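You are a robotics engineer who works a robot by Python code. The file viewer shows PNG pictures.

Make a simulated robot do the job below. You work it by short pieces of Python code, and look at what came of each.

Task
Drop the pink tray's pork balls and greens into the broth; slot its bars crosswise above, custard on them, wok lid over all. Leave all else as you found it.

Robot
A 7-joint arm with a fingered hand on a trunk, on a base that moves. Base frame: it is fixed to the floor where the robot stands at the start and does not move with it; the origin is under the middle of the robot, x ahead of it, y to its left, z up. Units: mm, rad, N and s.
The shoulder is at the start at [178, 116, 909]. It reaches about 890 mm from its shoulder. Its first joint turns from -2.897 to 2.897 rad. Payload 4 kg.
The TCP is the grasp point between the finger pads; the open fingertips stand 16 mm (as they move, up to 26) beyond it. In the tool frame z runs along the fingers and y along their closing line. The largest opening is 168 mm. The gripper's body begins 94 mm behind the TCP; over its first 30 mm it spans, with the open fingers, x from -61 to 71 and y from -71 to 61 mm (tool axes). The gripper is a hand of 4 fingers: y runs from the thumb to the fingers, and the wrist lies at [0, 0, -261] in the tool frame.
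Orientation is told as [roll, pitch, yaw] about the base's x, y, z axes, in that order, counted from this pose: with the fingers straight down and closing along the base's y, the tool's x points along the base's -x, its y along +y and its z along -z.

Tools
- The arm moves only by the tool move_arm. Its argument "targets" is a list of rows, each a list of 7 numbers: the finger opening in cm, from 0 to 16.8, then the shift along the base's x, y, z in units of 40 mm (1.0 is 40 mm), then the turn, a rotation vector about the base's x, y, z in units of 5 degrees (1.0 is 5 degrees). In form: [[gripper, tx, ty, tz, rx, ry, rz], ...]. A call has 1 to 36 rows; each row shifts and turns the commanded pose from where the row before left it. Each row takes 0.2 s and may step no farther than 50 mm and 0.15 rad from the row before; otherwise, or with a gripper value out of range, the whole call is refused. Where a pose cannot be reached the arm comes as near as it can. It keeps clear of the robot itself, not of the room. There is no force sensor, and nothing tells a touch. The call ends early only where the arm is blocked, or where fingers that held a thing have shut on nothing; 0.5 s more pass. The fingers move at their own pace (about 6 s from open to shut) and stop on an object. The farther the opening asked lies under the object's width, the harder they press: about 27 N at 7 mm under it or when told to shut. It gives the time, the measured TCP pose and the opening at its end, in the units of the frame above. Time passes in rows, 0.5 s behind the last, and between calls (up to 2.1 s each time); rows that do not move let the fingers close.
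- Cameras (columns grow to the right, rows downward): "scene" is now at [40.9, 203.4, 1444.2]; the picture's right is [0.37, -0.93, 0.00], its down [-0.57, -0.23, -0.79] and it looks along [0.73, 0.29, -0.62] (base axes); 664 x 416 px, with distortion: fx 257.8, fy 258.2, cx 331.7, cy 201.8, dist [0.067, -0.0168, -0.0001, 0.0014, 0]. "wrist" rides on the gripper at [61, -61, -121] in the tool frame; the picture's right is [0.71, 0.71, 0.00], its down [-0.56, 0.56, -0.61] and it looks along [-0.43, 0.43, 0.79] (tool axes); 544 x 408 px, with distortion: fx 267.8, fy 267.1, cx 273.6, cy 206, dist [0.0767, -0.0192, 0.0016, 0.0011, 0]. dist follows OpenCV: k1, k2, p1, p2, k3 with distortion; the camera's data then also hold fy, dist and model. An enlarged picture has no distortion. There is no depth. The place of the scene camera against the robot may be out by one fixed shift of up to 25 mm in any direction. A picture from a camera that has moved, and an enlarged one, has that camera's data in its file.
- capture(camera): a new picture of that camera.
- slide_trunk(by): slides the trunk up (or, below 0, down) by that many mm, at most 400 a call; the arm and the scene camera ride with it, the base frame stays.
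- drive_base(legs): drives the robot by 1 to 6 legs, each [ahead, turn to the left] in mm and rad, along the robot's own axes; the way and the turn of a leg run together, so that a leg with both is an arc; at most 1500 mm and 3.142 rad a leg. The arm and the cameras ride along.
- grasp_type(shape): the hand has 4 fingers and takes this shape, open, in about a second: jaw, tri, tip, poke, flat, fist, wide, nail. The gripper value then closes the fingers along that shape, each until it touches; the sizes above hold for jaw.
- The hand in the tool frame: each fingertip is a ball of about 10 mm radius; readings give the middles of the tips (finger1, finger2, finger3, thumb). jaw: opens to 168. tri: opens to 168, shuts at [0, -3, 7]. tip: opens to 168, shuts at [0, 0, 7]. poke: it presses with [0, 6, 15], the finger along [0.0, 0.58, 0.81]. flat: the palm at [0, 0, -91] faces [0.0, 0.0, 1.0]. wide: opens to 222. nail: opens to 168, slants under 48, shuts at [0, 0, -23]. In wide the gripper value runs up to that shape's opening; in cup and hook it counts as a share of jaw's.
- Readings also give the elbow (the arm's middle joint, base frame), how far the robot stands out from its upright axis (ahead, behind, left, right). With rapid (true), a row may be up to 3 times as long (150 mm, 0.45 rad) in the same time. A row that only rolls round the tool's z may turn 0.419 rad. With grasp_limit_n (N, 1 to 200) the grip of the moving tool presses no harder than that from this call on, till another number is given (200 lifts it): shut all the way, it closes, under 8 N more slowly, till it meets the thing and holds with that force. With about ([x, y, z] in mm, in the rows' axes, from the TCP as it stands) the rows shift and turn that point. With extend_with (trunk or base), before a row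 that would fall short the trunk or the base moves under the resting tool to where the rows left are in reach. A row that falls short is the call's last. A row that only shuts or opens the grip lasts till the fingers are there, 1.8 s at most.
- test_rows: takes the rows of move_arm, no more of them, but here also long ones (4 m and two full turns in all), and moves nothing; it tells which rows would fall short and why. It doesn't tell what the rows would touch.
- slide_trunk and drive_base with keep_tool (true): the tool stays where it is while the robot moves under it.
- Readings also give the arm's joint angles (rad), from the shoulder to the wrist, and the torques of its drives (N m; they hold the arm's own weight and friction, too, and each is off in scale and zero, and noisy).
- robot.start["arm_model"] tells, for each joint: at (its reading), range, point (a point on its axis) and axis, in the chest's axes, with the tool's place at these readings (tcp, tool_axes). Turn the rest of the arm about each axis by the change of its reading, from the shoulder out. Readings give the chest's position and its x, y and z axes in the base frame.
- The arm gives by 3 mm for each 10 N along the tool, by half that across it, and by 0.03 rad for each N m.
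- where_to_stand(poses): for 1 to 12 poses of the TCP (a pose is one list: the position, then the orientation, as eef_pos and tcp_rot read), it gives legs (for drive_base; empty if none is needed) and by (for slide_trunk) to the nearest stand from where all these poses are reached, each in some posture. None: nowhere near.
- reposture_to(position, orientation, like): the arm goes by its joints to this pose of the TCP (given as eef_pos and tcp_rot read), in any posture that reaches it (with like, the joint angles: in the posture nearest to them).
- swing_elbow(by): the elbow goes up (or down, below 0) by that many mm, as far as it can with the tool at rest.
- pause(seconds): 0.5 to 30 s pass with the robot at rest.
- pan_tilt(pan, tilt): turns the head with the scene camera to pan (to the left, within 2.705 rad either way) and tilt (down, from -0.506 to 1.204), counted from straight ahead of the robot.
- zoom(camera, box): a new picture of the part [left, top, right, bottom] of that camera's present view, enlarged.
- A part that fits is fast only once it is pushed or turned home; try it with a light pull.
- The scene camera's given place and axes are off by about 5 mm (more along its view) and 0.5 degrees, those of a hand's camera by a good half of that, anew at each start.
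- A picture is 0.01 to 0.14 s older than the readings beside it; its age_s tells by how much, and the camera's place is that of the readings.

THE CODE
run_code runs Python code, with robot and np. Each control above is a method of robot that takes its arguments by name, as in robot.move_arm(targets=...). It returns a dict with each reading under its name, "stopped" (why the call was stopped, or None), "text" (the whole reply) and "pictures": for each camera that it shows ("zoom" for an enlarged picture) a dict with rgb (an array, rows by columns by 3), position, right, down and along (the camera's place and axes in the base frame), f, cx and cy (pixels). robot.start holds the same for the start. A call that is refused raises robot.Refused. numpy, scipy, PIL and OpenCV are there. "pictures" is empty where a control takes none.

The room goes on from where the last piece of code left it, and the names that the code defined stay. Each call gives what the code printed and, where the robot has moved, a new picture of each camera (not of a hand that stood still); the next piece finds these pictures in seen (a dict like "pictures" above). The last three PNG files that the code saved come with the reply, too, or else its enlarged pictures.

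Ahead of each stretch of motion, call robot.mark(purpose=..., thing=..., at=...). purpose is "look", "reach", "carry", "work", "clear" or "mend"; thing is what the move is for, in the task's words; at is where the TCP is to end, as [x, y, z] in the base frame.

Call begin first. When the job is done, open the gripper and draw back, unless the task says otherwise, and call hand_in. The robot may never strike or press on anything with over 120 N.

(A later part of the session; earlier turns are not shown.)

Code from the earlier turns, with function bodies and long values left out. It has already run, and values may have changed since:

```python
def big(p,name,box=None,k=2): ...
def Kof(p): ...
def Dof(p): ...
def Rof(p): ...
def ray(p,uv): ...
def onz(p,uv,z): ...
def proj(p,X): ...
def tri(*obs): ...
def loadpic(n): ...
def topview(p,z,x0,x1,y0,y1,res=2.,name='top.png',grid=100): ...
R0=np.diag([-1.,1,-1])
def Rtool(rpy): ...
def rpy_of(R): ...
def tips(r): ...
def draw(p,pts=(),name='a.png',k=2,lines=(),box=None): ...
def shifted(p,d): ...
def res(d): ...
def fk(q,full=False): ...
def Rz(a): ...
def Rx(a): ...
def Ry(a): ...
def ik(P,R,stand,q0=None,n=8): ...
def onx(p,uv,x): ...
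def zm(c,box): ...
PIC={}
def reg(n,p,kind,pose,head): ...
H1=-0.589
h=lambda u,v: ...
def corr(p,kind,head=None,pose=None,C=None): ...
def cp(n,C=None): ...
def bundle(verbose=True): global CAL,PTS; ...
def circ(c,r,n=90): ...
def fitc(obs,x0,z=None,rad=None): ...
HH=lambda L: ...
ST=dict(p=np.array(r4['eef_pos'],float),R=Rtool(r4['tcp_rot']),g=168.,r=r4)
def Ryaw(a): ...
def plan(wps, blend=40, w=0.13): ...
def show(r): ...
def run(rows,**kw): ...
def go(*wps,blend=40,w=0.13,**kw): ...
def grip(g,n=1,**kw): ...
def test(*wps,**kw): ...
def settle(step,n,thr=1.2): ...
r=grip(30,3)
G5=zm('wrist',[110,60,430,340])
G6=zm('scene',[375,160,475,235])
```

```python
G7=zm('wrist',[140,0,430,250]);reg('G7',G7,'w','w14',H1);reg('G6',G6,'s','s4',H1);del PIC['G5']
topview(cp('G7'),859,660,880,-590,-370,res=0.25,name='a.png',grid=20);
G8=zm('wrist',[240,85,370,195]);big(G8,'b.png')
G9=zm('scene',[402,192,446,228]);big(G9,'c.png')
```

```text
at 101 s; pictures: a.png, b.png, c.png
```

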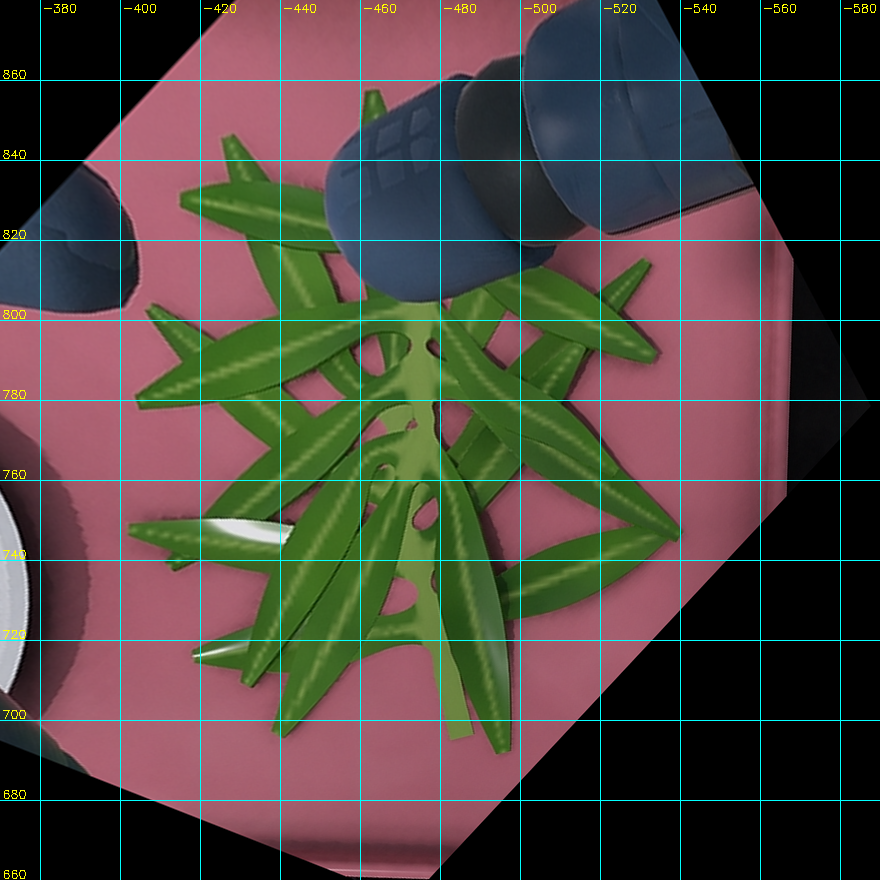

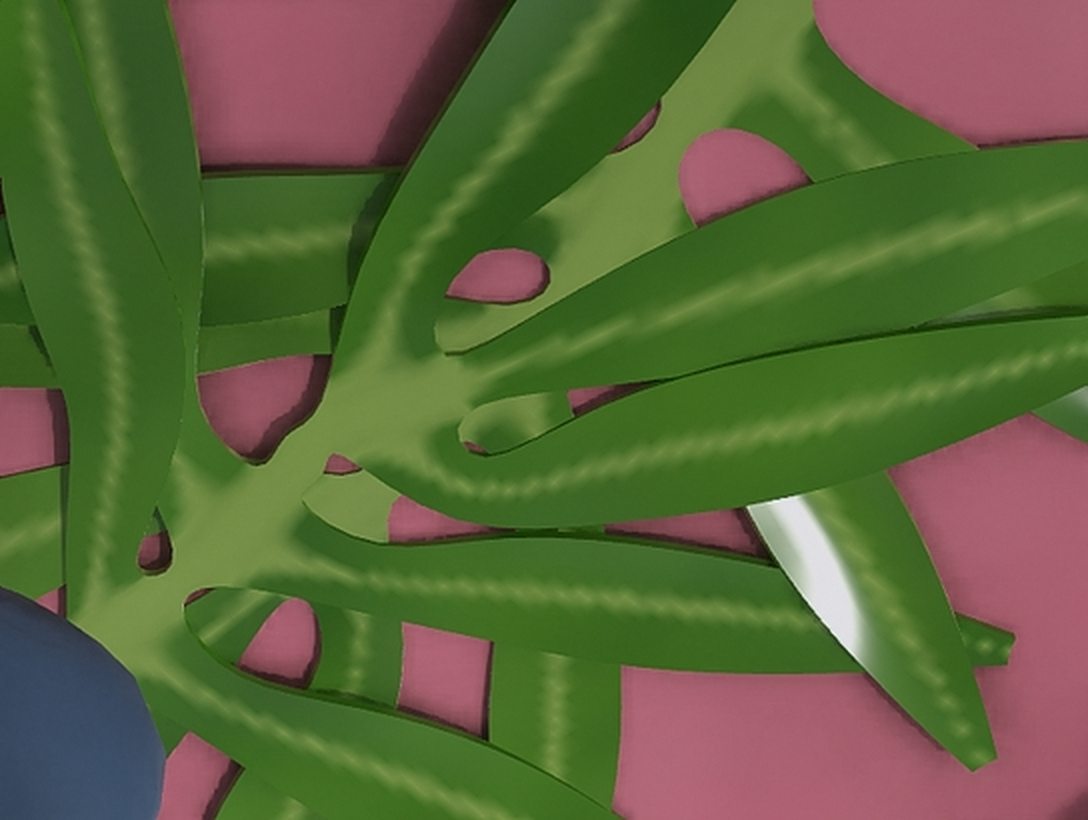

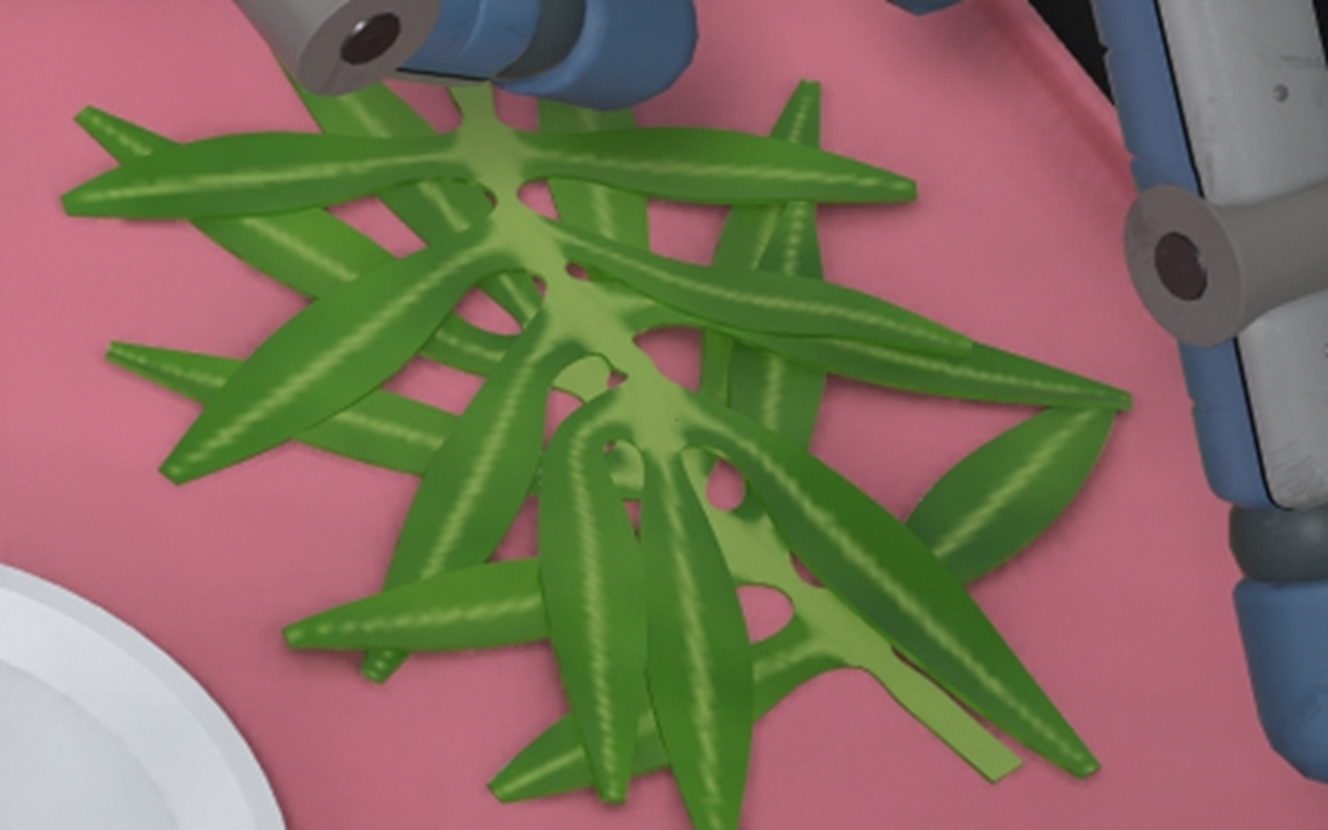

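```python
show(robot.grasp_type(shape='jaw'));ST['g']=168
r=go(((774,-483,895),Ryaw(3),90,4))
r=grip(90,1)
r=go(((774,-483,870),None,90,7))
G5=zm('wrist',[110,20,430,300]);big(G5,'a.png')
try:
    r=grip(0,3)
except RuntimeError: r=ST['r']
G5=zm('wrist',[110,20,430,300]);big(G5,'b.png')
G6=zm('scene',[385,175,465,235]);big(G6,'c.png')
```

```text
t 102.2 stop None pos [775.1, -479.2, 914.7] err [ 3.1 -0.2 -0.3] roterr [0. 0. 0.] open 165.9 
 tips [[93.3, -0.1, 6.1], [0.2, 90.4, 7.8], [-94.8, -0.2, 6.1], [0.5, -90.2, 8.4]] 
 q [-0.009, -0.07, 0.515, 1.642, 0.002, 0.988, -2.115] tq [0.39, -0.03, -10.83, -6.13, 0.08, 0.03, -0.05] chest [221.3, -149.3, 1093.0]
t 104.0 stop None pos [776.3, -483.0, 894.2] err [ 2.3  0.  -0.8] roterr [-0.05 -0.23 -0.08] open 87.9 
 tips [[53.2, 0.3, 7.3], [-0.3, 53.0, 6.0], [-54.3, 0.8, 7.7], [0.2, -52.6, 5.9]] 
 q [0.0, -0.073, 0.56, 1.648, -0.002, 0.932, -2.136] tq [0.34, 0.16, -11.19, -5.77, 0.07, -0.04, -0.05] chest [221.3, -149.4, 1093.0]
t 104.5 stop None pos [776.1, -483.0, 894.3] err [ 2.1  0.  -0.7] roterr [-0.16 -0.24 -0.08] open 89.8 
 tips [[54.7, -0.5, 6.4], [-0.1, 54.5, 6.9], [-54.3, 0.8, 7.7], [0.8, -55.7, 7.4]] 
 q [0.0, -0.073, 0.56, 1.648, -0.002, 0.93, -2.136] tq [0.3, 0.03, -11.14, -5.79, 0.06, 0.01, -0.03] chest [221.3, -149.3, 1093.0]
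t 106.0 stop None pos [777.0, -481.8, 874.6] err [3.  1.2 4.6] roterr [-0.22 -0.13 -0.14] open 90.2 
 tips [[54.7, -0.5, 6.4], [-0.1, 54.2, 6.7], [-54.3, 0.8, 7.7], [0.8, -55.7, 7.4]] 
 q [0.0, -0.077, 0.604, 1.658, 0.002, 0.876, -2.136] tq [0.41, 0.12, -8.21, -3.35, 0.15, 0.22, -0.07] chest [220.8, -149.0, 1093.2]
t 111.9 stop None pos [778.7, -485.7, 877.5] err [ 4.7 -2.7  7.5] roterr [-0.58 -1.   -0.43] open 0.0 
 tips [[14.4, -0.4, -3.8], [0.1, 7.6, 9.3], [-8.9, -0.3, 10.5], [0.2, -7.8, 8.8]] 
 q [0.003, -0.075, 0.592, 1.663, 0.0, 0.867, -2.135] tq [-2.56, -2.21, -5.23, -0.44, -0.86, 1.69, -0.07] chest [219.6, -148.2, 1092.6]
at 113 s; pictures: scene, wrist, a.png, b.png, c.png
```

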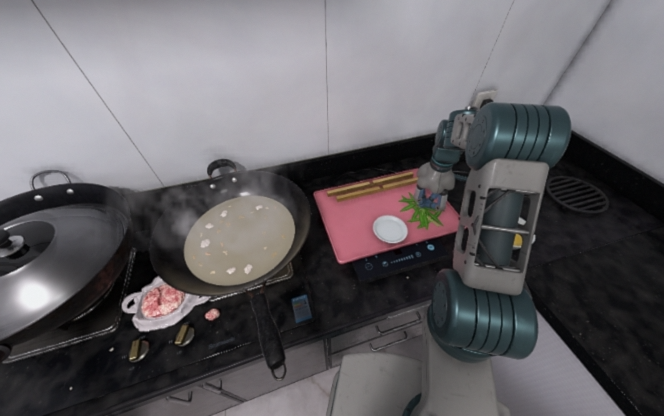

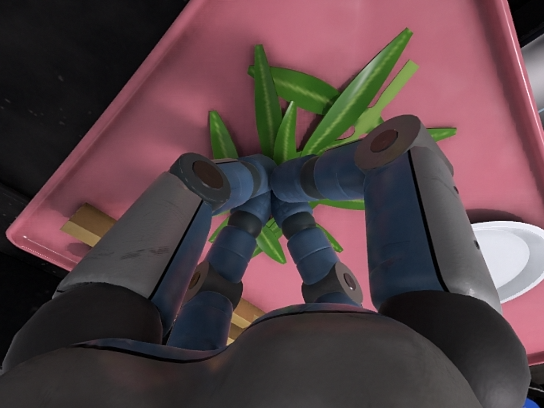

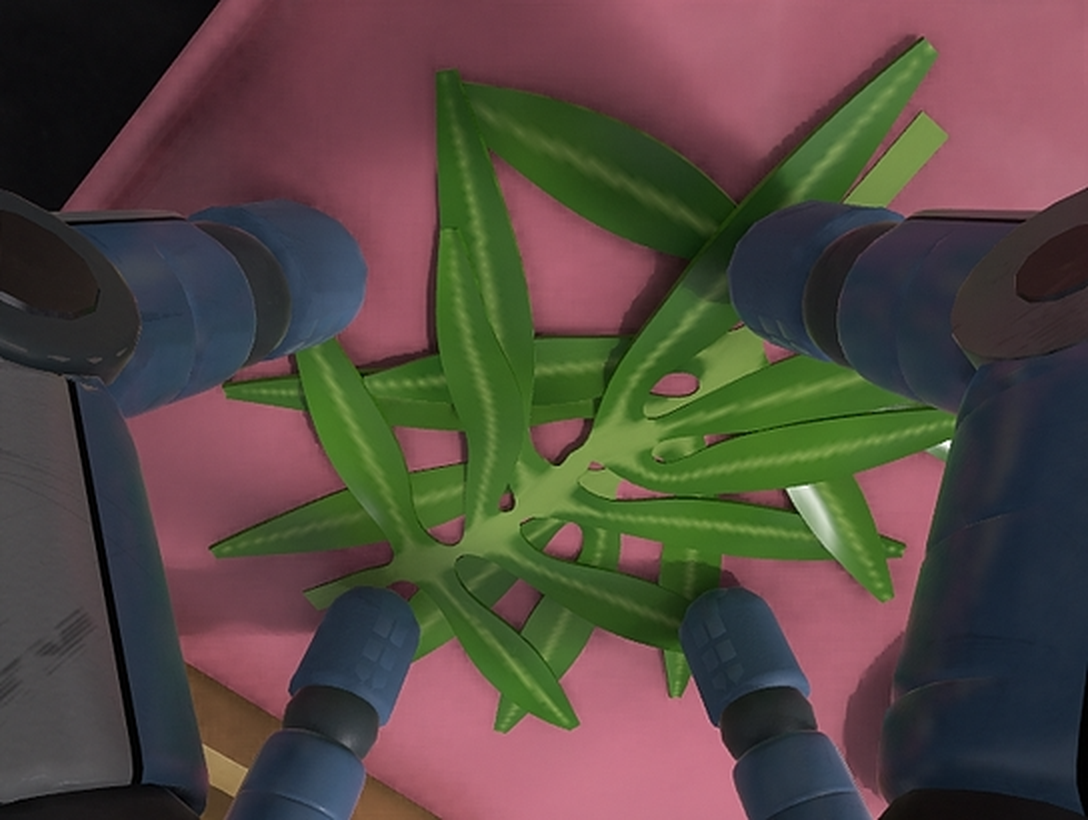

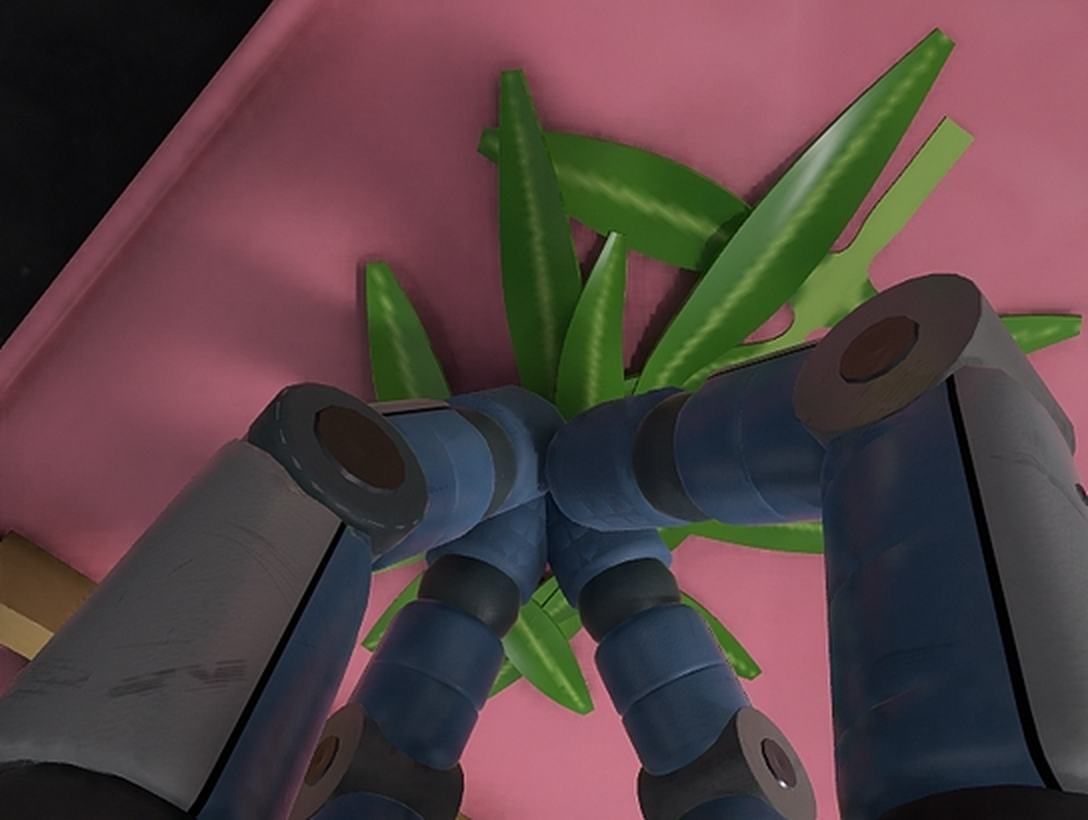

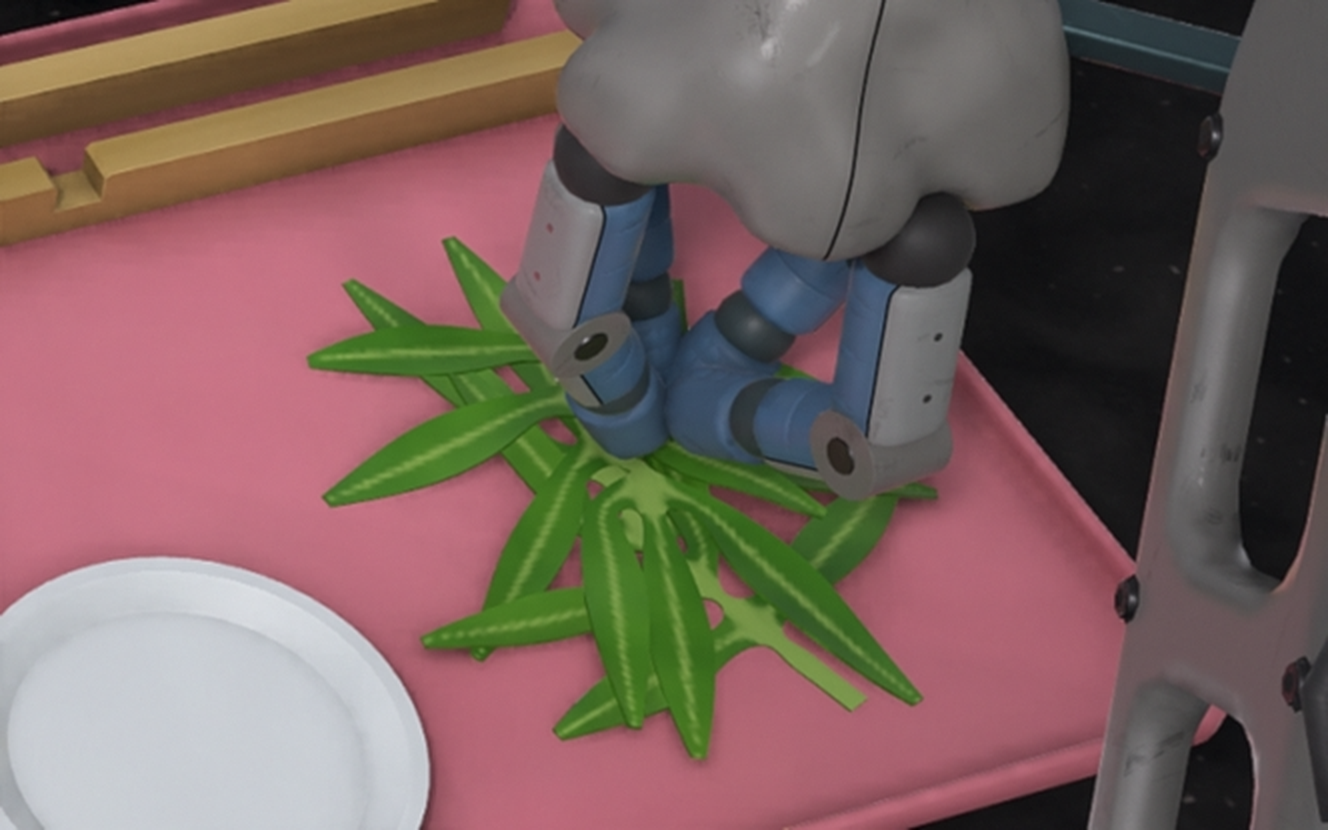

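```python
r=go(((774,-483,880),None,None,4),((774,-483,912),None,None,9),blend=0)
G5=zm('wrist',[110,20,430,300]);big(G5,'b.png')
G6=zm('scene',[385,175,465,235]);big(G6,'c.png')
```

```text
t 115.1 stop None pos [775.7, -481.1, 912.3] err [1.7 1.9 0.3] roterr [-0.05 -0.17 -0.14] open 6.6 
 tips [[37.7, -0.5, 5.2], [-0.3, 8.9, 8.3], [-10.8, 0.1, 8.0], [0.0, -9.0, 8.3]] 
 q [0.003, -0.08, 0.524, 1.637, -0.002, 0.977, -2.133] tq [0.2, 0.12, -10.52, -6.21, 0.07, 0.03, -0.04] chest [220.4, -148.6, 1094.3]
at 117 s; pictures: scene, wrist, b.png, c.png
```

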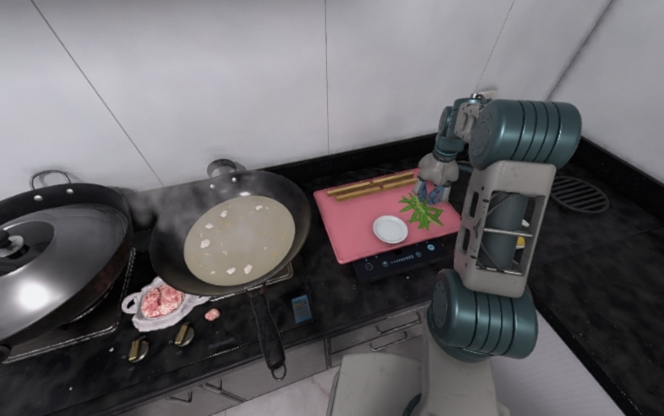

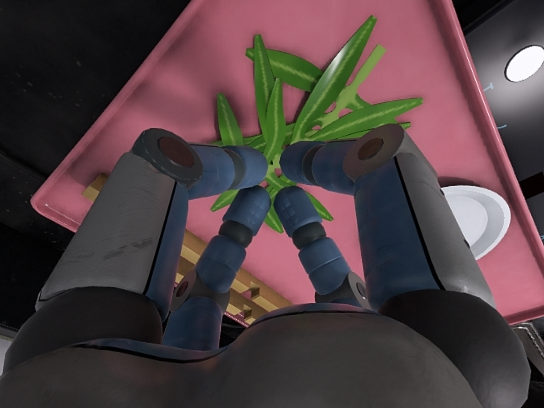

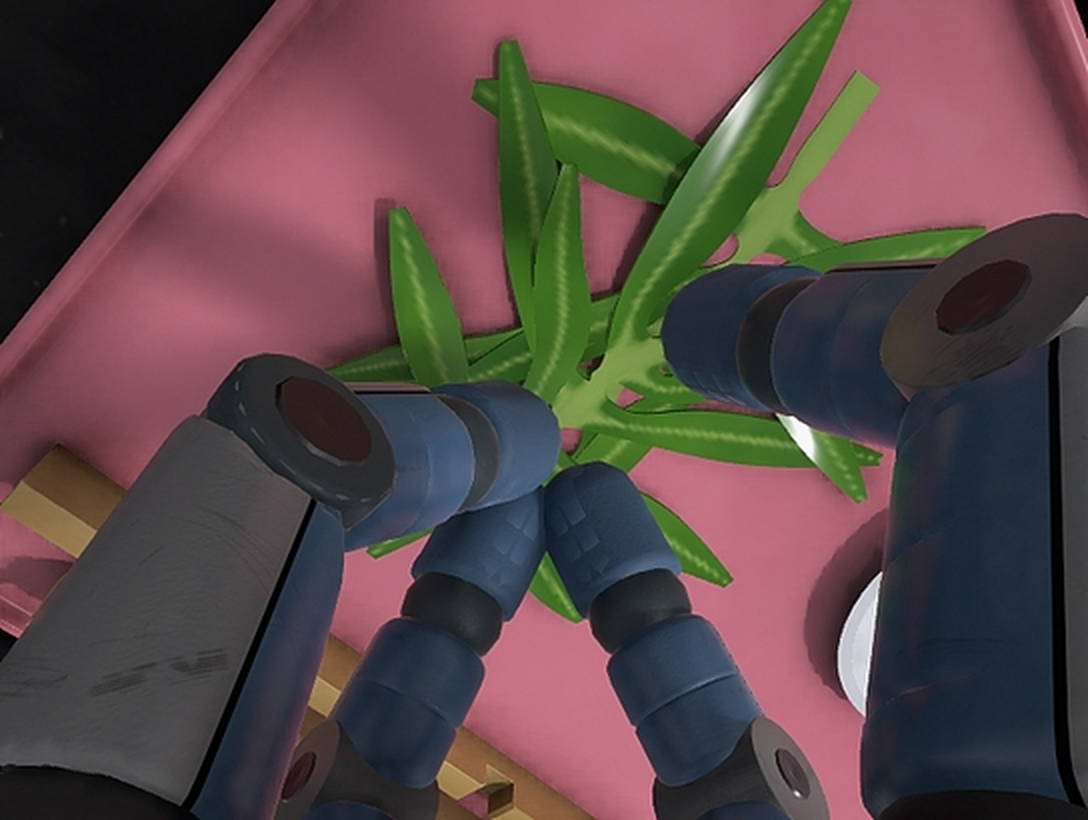

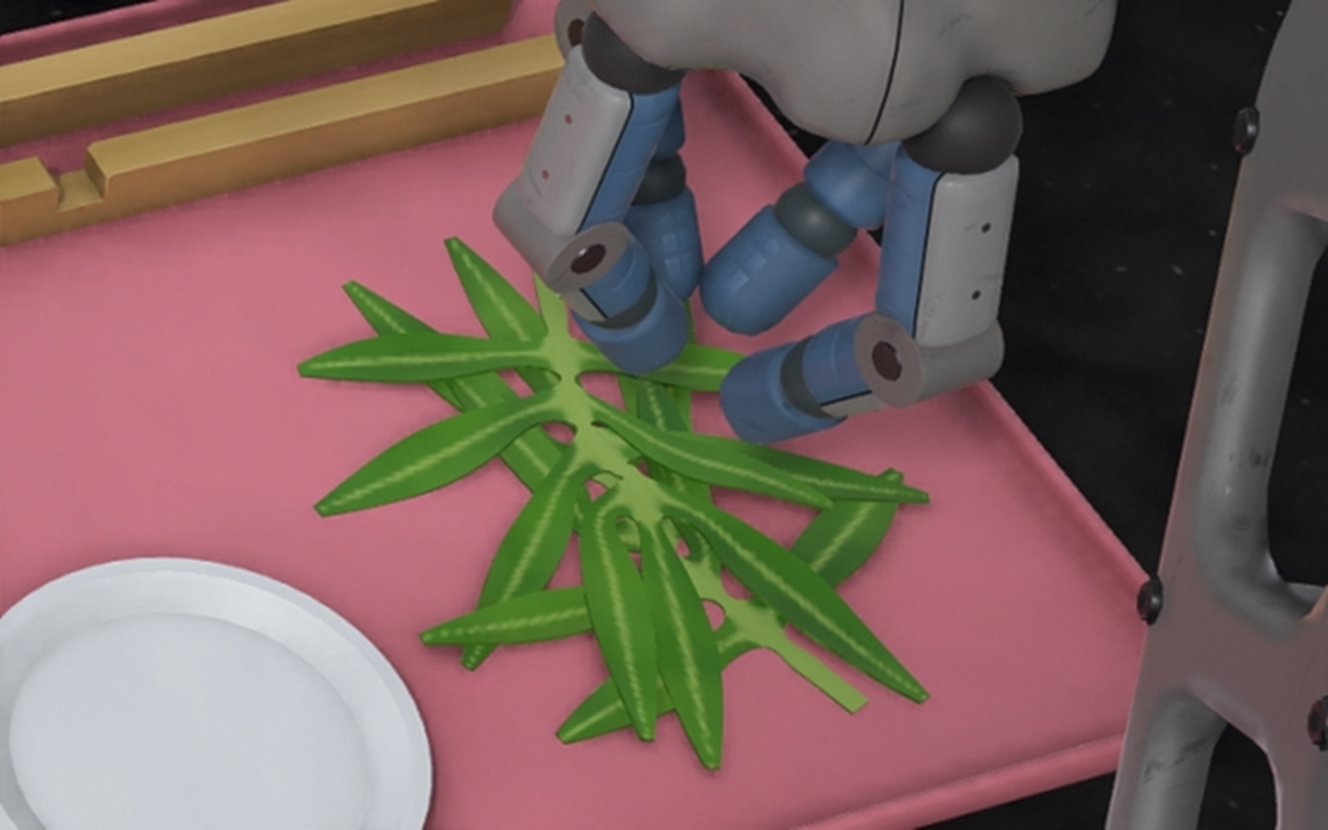

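```python
show(robot.grasp_type(shape='nail'));ST['g']=168
G7=zm('wrist',[170,5,440,245]);reg('G10',G7,'w','w15',H1);big(G7,'a.png')
G9=zm('scene',[395,188,451,231]);reg('G11',G9,'s','s4',H1);big(G9,'b.png')
topview(cp('G10'),859,660,880,-590,-370,res=0.25,name='c.png',grid=20);
```

```text
t 119.9 stop None pos [775.7, -481.1, 912.0] err [1.7 1.9 0. ] roterr [-0.05 -0.17 -0.14] open 167.9 
 tips [[114.8, -0.8, -4.5], [0.1, 92.0, 9.1], [-118.7, 0.1, -8.3], [0.8, -89.9, 9.8]] 
 q [0.003, -0.08, 0.524, 1.637, -0.002, 0.977, -2.133] tq [0.33, 0.11, -10.88, -6.15, 0.03, 0.0, -0.03] chest [220.4, -148.5, 1094.3]
at 120 s; pictures: scene, wrist, a.png, b.png, c.png
```

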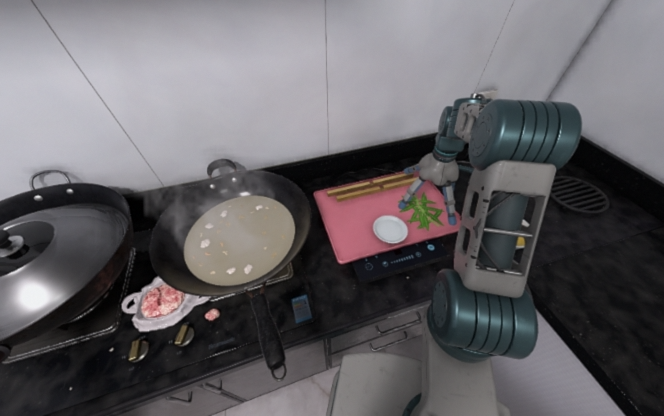

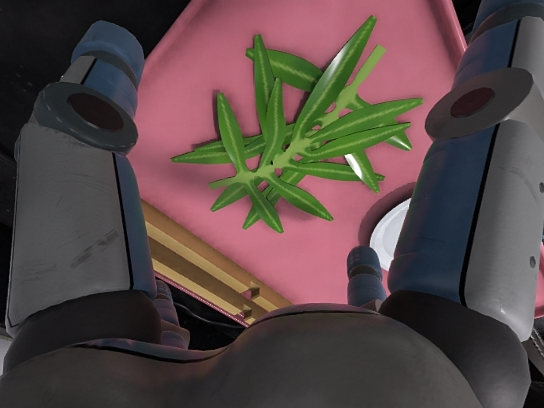

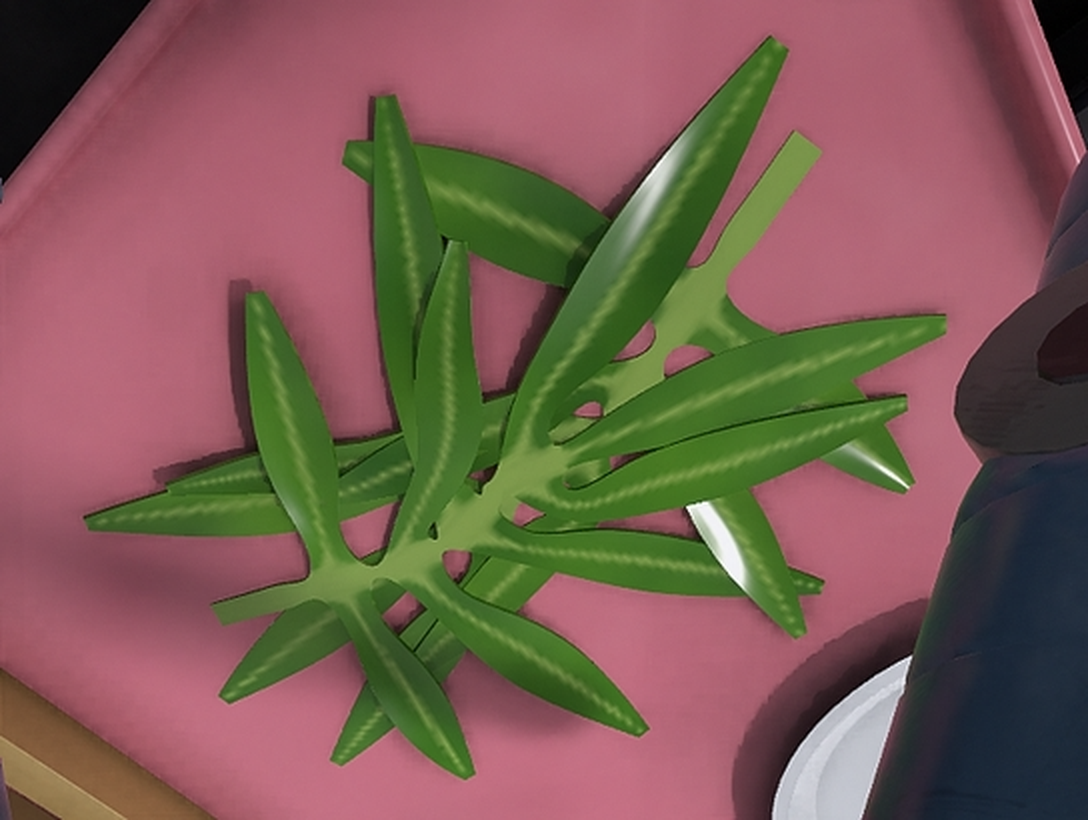

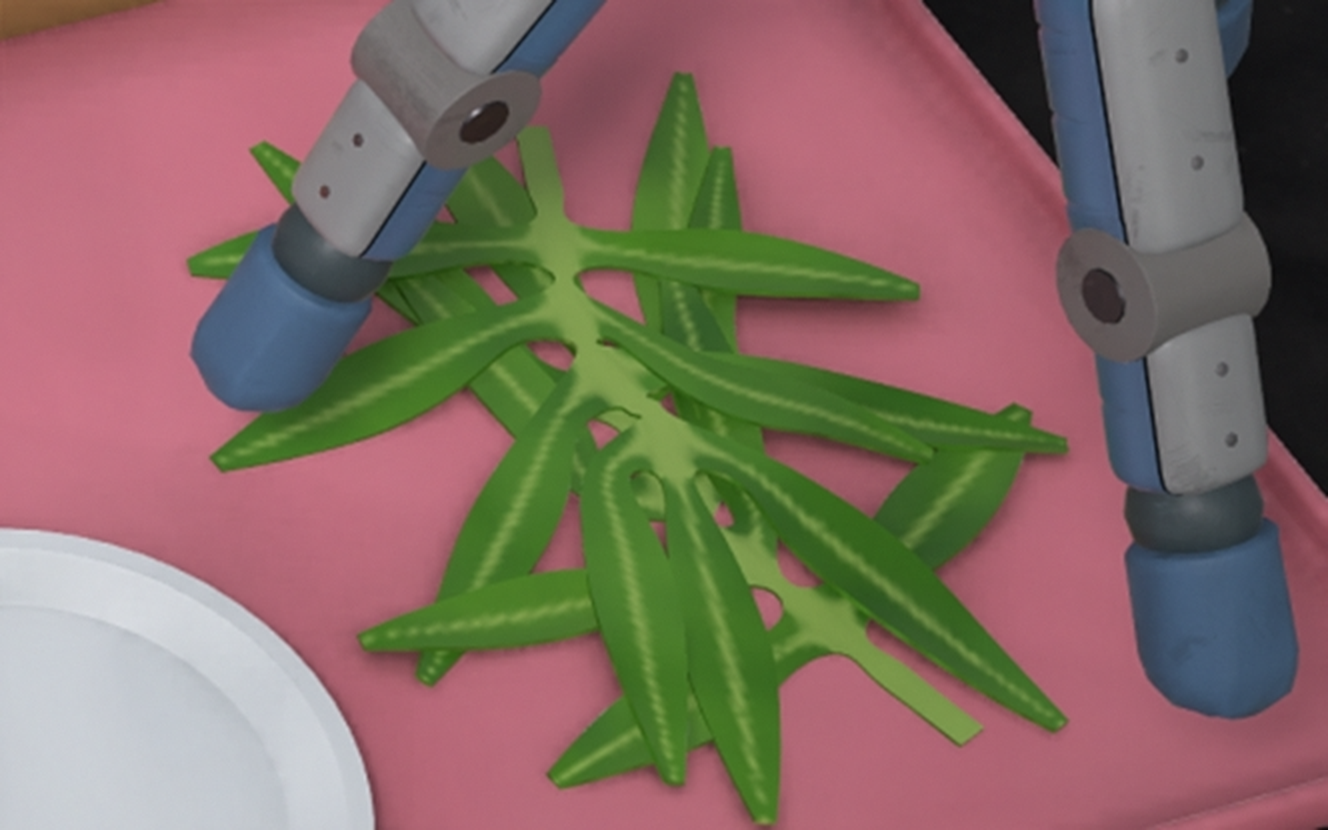

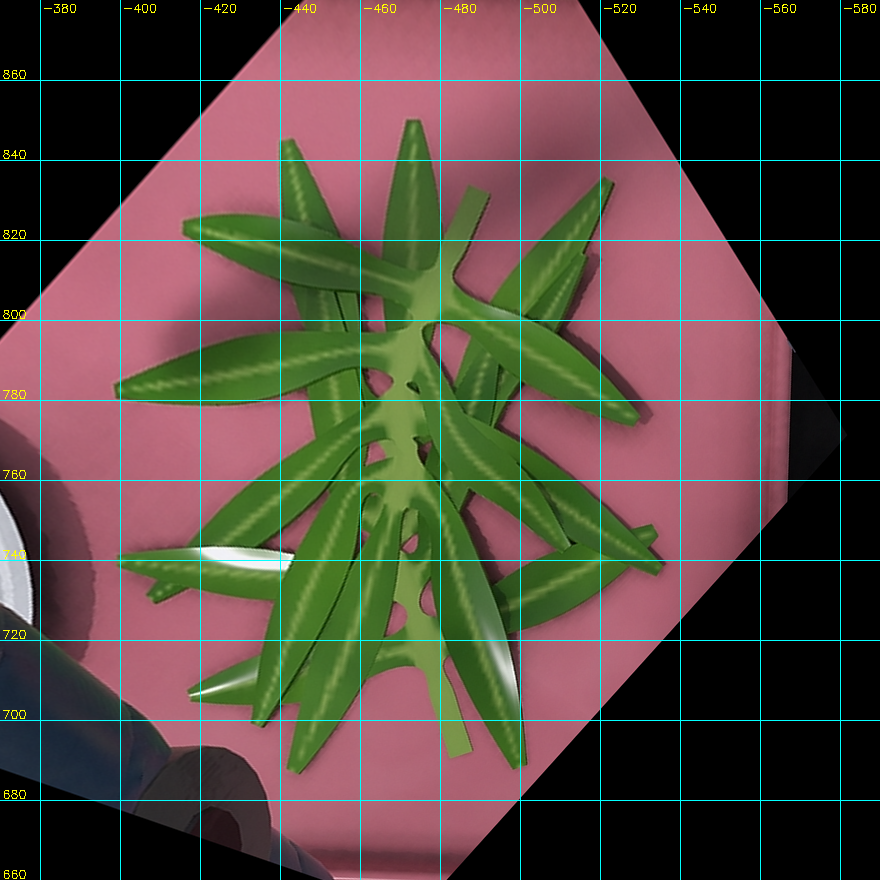

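```python
for n,a,b in [('lowstem',(808,141),(972,737)),('FR',(779,43),(1061,725)),('R3',(386,95),(1066,444)),('R2',(456,241),(933,456)),('R1',(256,293),(919,291)),('lowR',(344,153),(1020,408)),('lowRb',(86,523),(683,74)),('lowRb2',(168,489),(722,148)),('upstem',(216,615),(534,127)),('lowL',(336,762),(258,146)),('L1',(468,776),(189,268)),('L2',(644,732),(216,465)),('L3',(823,586),(425,685)),('lowLf',(800,634),(360,642)),('L4',(907,403),(674,785)),('T',(946,324),(764,825)),('lowLff',(910,488),(553,781)),('crotch',(554,443),(694,474)),('hole',(444,556),(576,352))]:
    print(n,*tri((cp('G10'),h(*a)),(cp('G11'),h(*b))))
H2=zm('wrist',[400,0,490,90]);big(H2,'a.png')
H3=zm('scene',[322,240,362,270]);big(H3,'b.png')
H4=zm('wrist',[125,0,225,110]);big(H4,'c.png')
```

```text
lowstem [ 691.431 -484.742  857.867] [0.145 0.145]
FR [ 688.438 -499.533  858.289] [0.207 0.207]
R3 [ 737.511 -534.561  859.682] [0.455 0.455]
R2 [ 743.106 -511.692  859.53 ] [0.151 0.151]
R1 [ 773.961 -528.904  862.178] [0.31 0.31]
lowR [ 748.25  -533.37   857.701] [0.306 0.306]
lowRb [ 836.147 -522.048  857.843] [0.31 0.31]
lowRb2 [ 815.394 -515.991  861.264] [0.314 0.314]
upstem [ 833.681 -489.44   857.949] [0.174 0.174]
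lowL [ 846.362 -440.504  857.34 ] [0.314 0.314]
L1 [ 824.72  -414.688  857.155] [0.14 0.14]
L2 [ 783.077 -397.167  857.225] [0.289 0.289]
L3 [ 730.218 -406.502  857.582] [0.168 0.168]
lowLf [ 740.149 -399.85   859.47 ] [0.409 0.409]
L4 [ 698.835 -433.491  858.446] [0.141 0.141]
T [ 687.23  -442.697  858.572] [0.108 0.108]
lowLff [ 706.192 -415.968  857.775] [0.287 0.287]
crotch [ 753.274 -471.685  858.943] [0.348 0.348]
hole [ 784.933 -467.554  858.74 ] [0.639 0.639]
at 120 s; pictures: a.png, b.png, c.png
```

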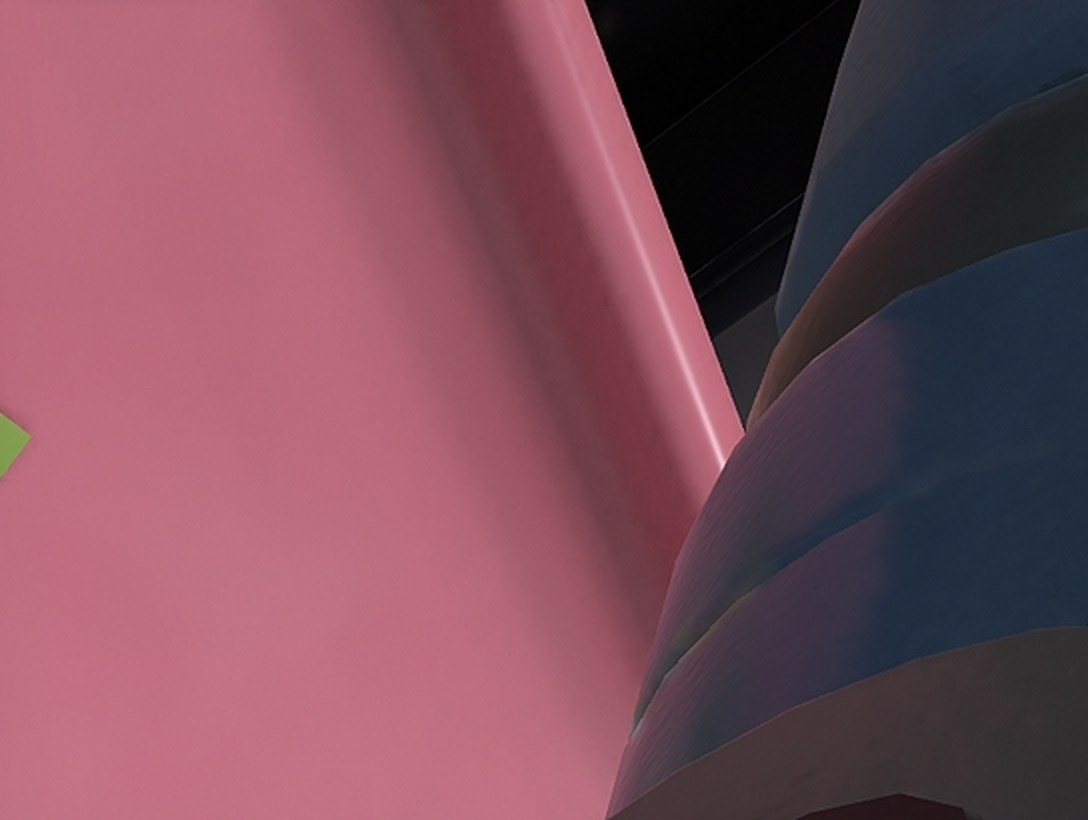

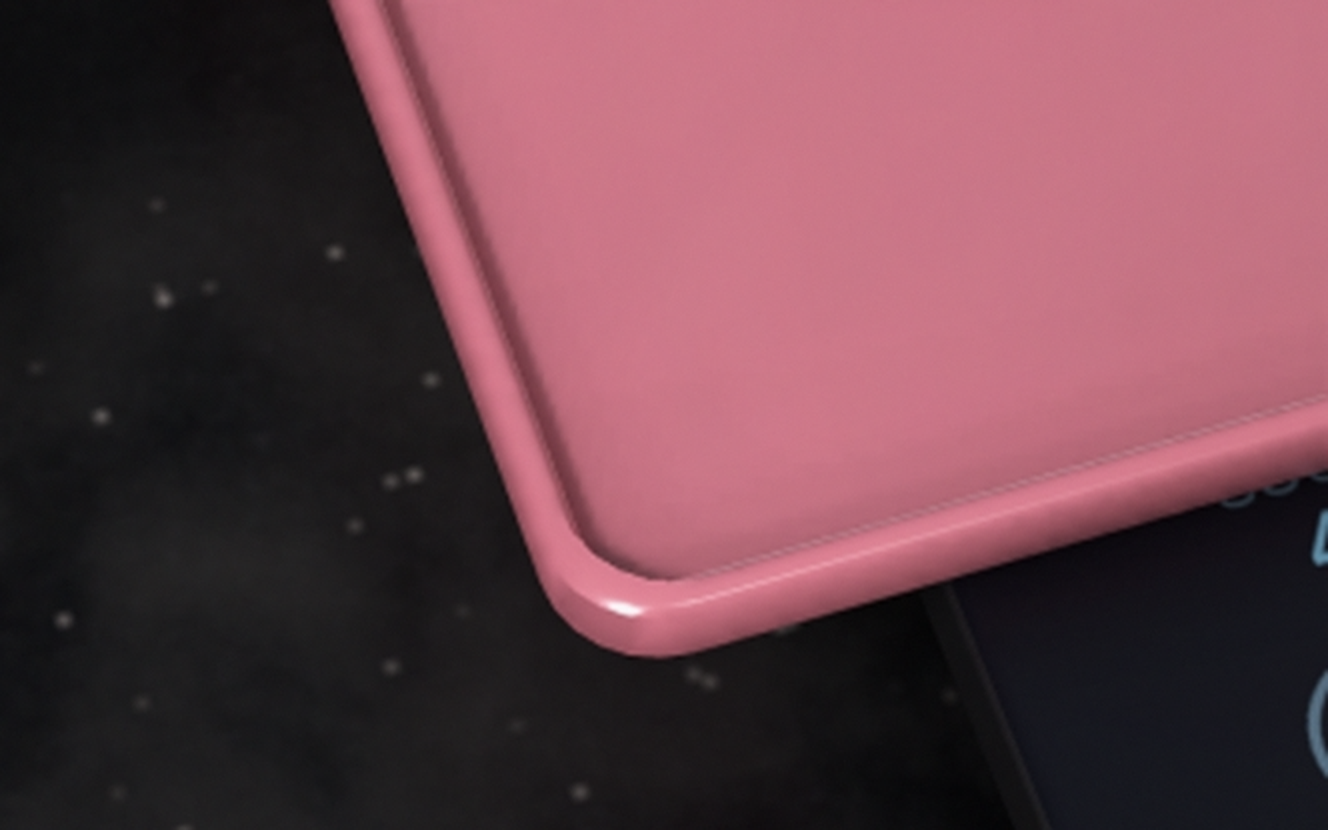

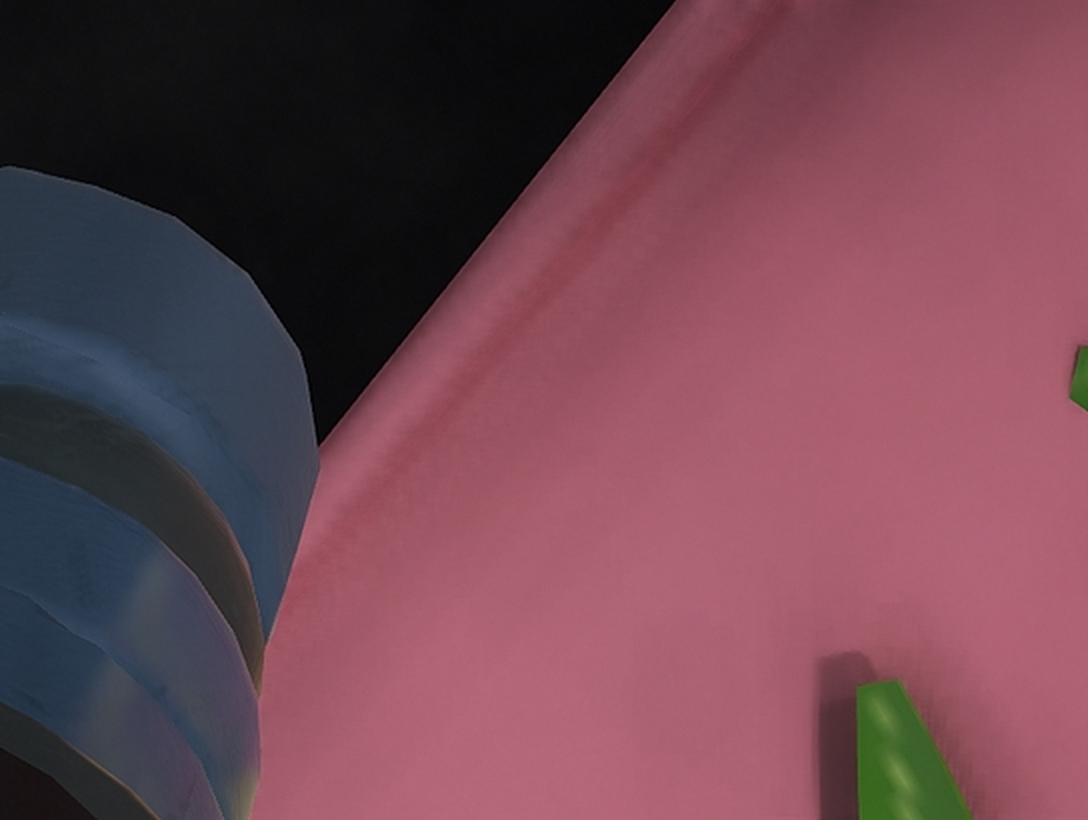

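```python
Rn=Rz(10)@Ry(-7)@R0
def tcp_for(c,R,zt): return np.array(c,float)-R@np.array([0,0,zt])
r=go((tcp_for((741,-468,925),Rn,-23.5),Rn,43,8))
r=grip(43,1)
G6=zm('scene',[375,165,485,265]);draw(corr(G6,'s',pose='s4'),tips(r),'b.png')
print(tips(r)-[0,0,925-868])
```

```text
t 121.8 stop None pos [743.0, -465.9, 901.9] err [-0.8  1.6  0.2] roterr [-0.07 -0.24  0.07] open 50.9 
 tips [[124.6, 0.2, -13.0], [-0.2, 32.9, -17.2], [-123.8, 0.0, -13.4], [0.1, -33.7, -22.0]] 
 q [0.072, -0.094, 0.363, 1.944, -0.113, 0.738, -2.234] tq [0.45, 0.13, -9.11, -5.83, -0.17, -0.23, -0.01] chest [220.3, -148.7, 1094.3]
t 122.6 stop None pos [743.2, -465.6, 901.9] err [-0.6  1.9  0.2] roterr [ 0.04 -0.22  0.08] open 41.8 
 tips [[122.6, 0.4, -11.5], [0.3, 30.0, -22.9], [-124.3, -0.9, -12.1], [0.1, -31.1, -23.2]] 
 q [0.072, -0.094, 0.363, 1.943, -0.113, 0.74, -2.232] tq [0.27, 0.08, -9.08, -5.73, -0.09, -0.23, -0.03] chest [220.4, -148.5, 1094.3]
[[ 621.958 -486.755  840.902]
 [ 734.821 -436.619  867.581]
 [ 863.27  -445.161  872.524]
 [ 745.677 -496.747  867.904]]
at 123 s; pictures: scene, wrist, b.png
```

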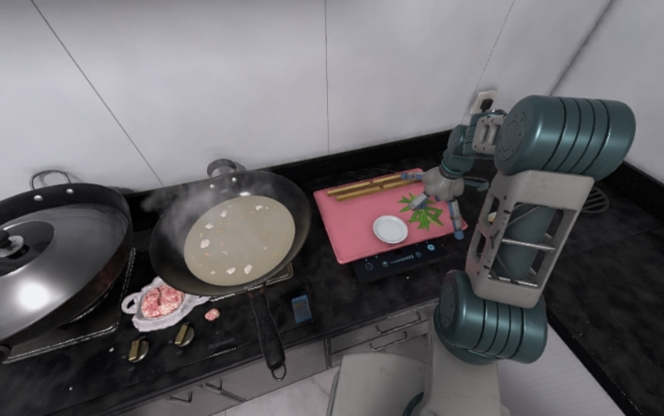

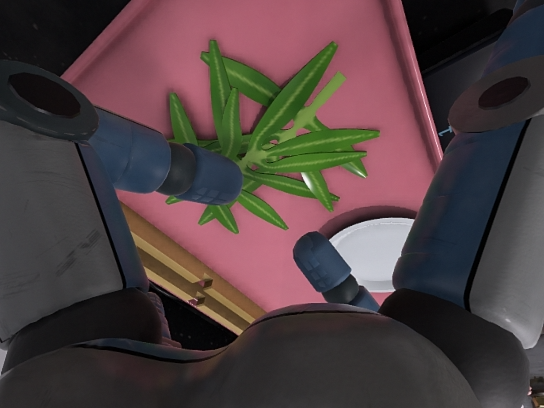

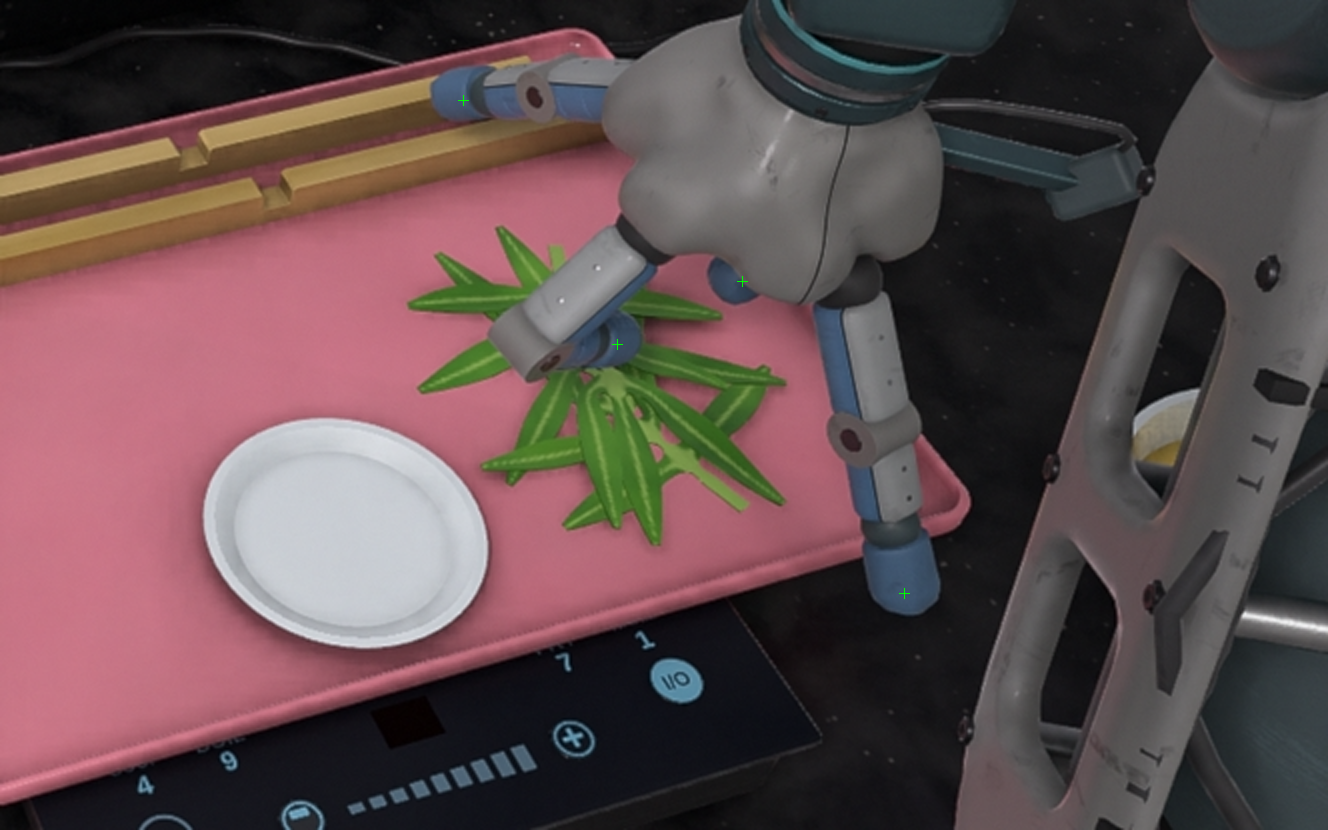

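```python
def onplane(p,uv,P0,n):
    o,d=ray(p,uv);return o+d*((P0-o)@n)/(d@n)
Pm=np.array(r['eef_pos']);Rm=Rtool(r['tcp_rot'])
for w_ in (10,12):
    print('f2 PIP',Rm.T@(onplane(corr(G6,'s',pose='s4'),h(548,362),Pm+Rm[:,0]*w_,Rm[:,0])-Pm))
    print('thumb PIP',Rm.T@(onplane(corr(seen['wrist'],'w'),(30,92),Pm+Rm[:,0]*w_,Rm[:,0])-Pm))
    print('f1 PIP',Rm.T@(onplane(corr(G6,'s',pose='s4'),h(851,440),Pm+Rm[:,1]*w_,Rm[:,1])-Pm))
```

```text
f2 PIP [ 10.     86.888 -62.565]
thumb PIP [ 10.    -80.015 -60.386]
f1 PIP [ 79.458  10.    -56.14 ]
f2 PIP [ 12.     90.709 -67.84 ]
thumb PIP [ 12.    -79.028 -62.914]
f1 PIP [ 80.07   12.    -58.505]
at 123 s; pictures: none, as the robot has not moved
```

```python
r=go((tcp_for((742,-469,876),Rn,-23.5),Rn,43,12),(tcp_for((742,-469,867.5),Rn,-23.5),Rn,43,3),blend=0)
print(tips(r))
G5=zm('wrist',[130,60,450,340]);big(G5,'a.png')
G6=zm('scene',[375,165,485,265]);big(G6,'b.png')
```

```text
t 124.8 stop None pos [745.8, -467.9, 845.0] err [1.  0.6 0.8] roterr [-0.19 -0.26  0.06] open 43.1 
 tips [[124.6, 0.3, -11.9], [0.6, 31.6, -23.6], [-124.0, 0.3, -12.8], [0.1, -31.1, -23.2]] 
 q [0.077, -0.101, 0.506, 1.963, -0.098, 0.574, -2.253] tq [-0.13, -0.14, -9.16, -4.14, -0.04, -0.2, -0.04] chest [220.2, -148.4, 1094.4]
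[[ 622.564 -489.463  841.146]
 [ 736.76  -437.316  868.212]
 [ 865.272 -446.296  873.28 ]
 [ 748.246 -498.959  868.127]]
at 125 s; pictures: scene, wrist, a.png, b.png
```

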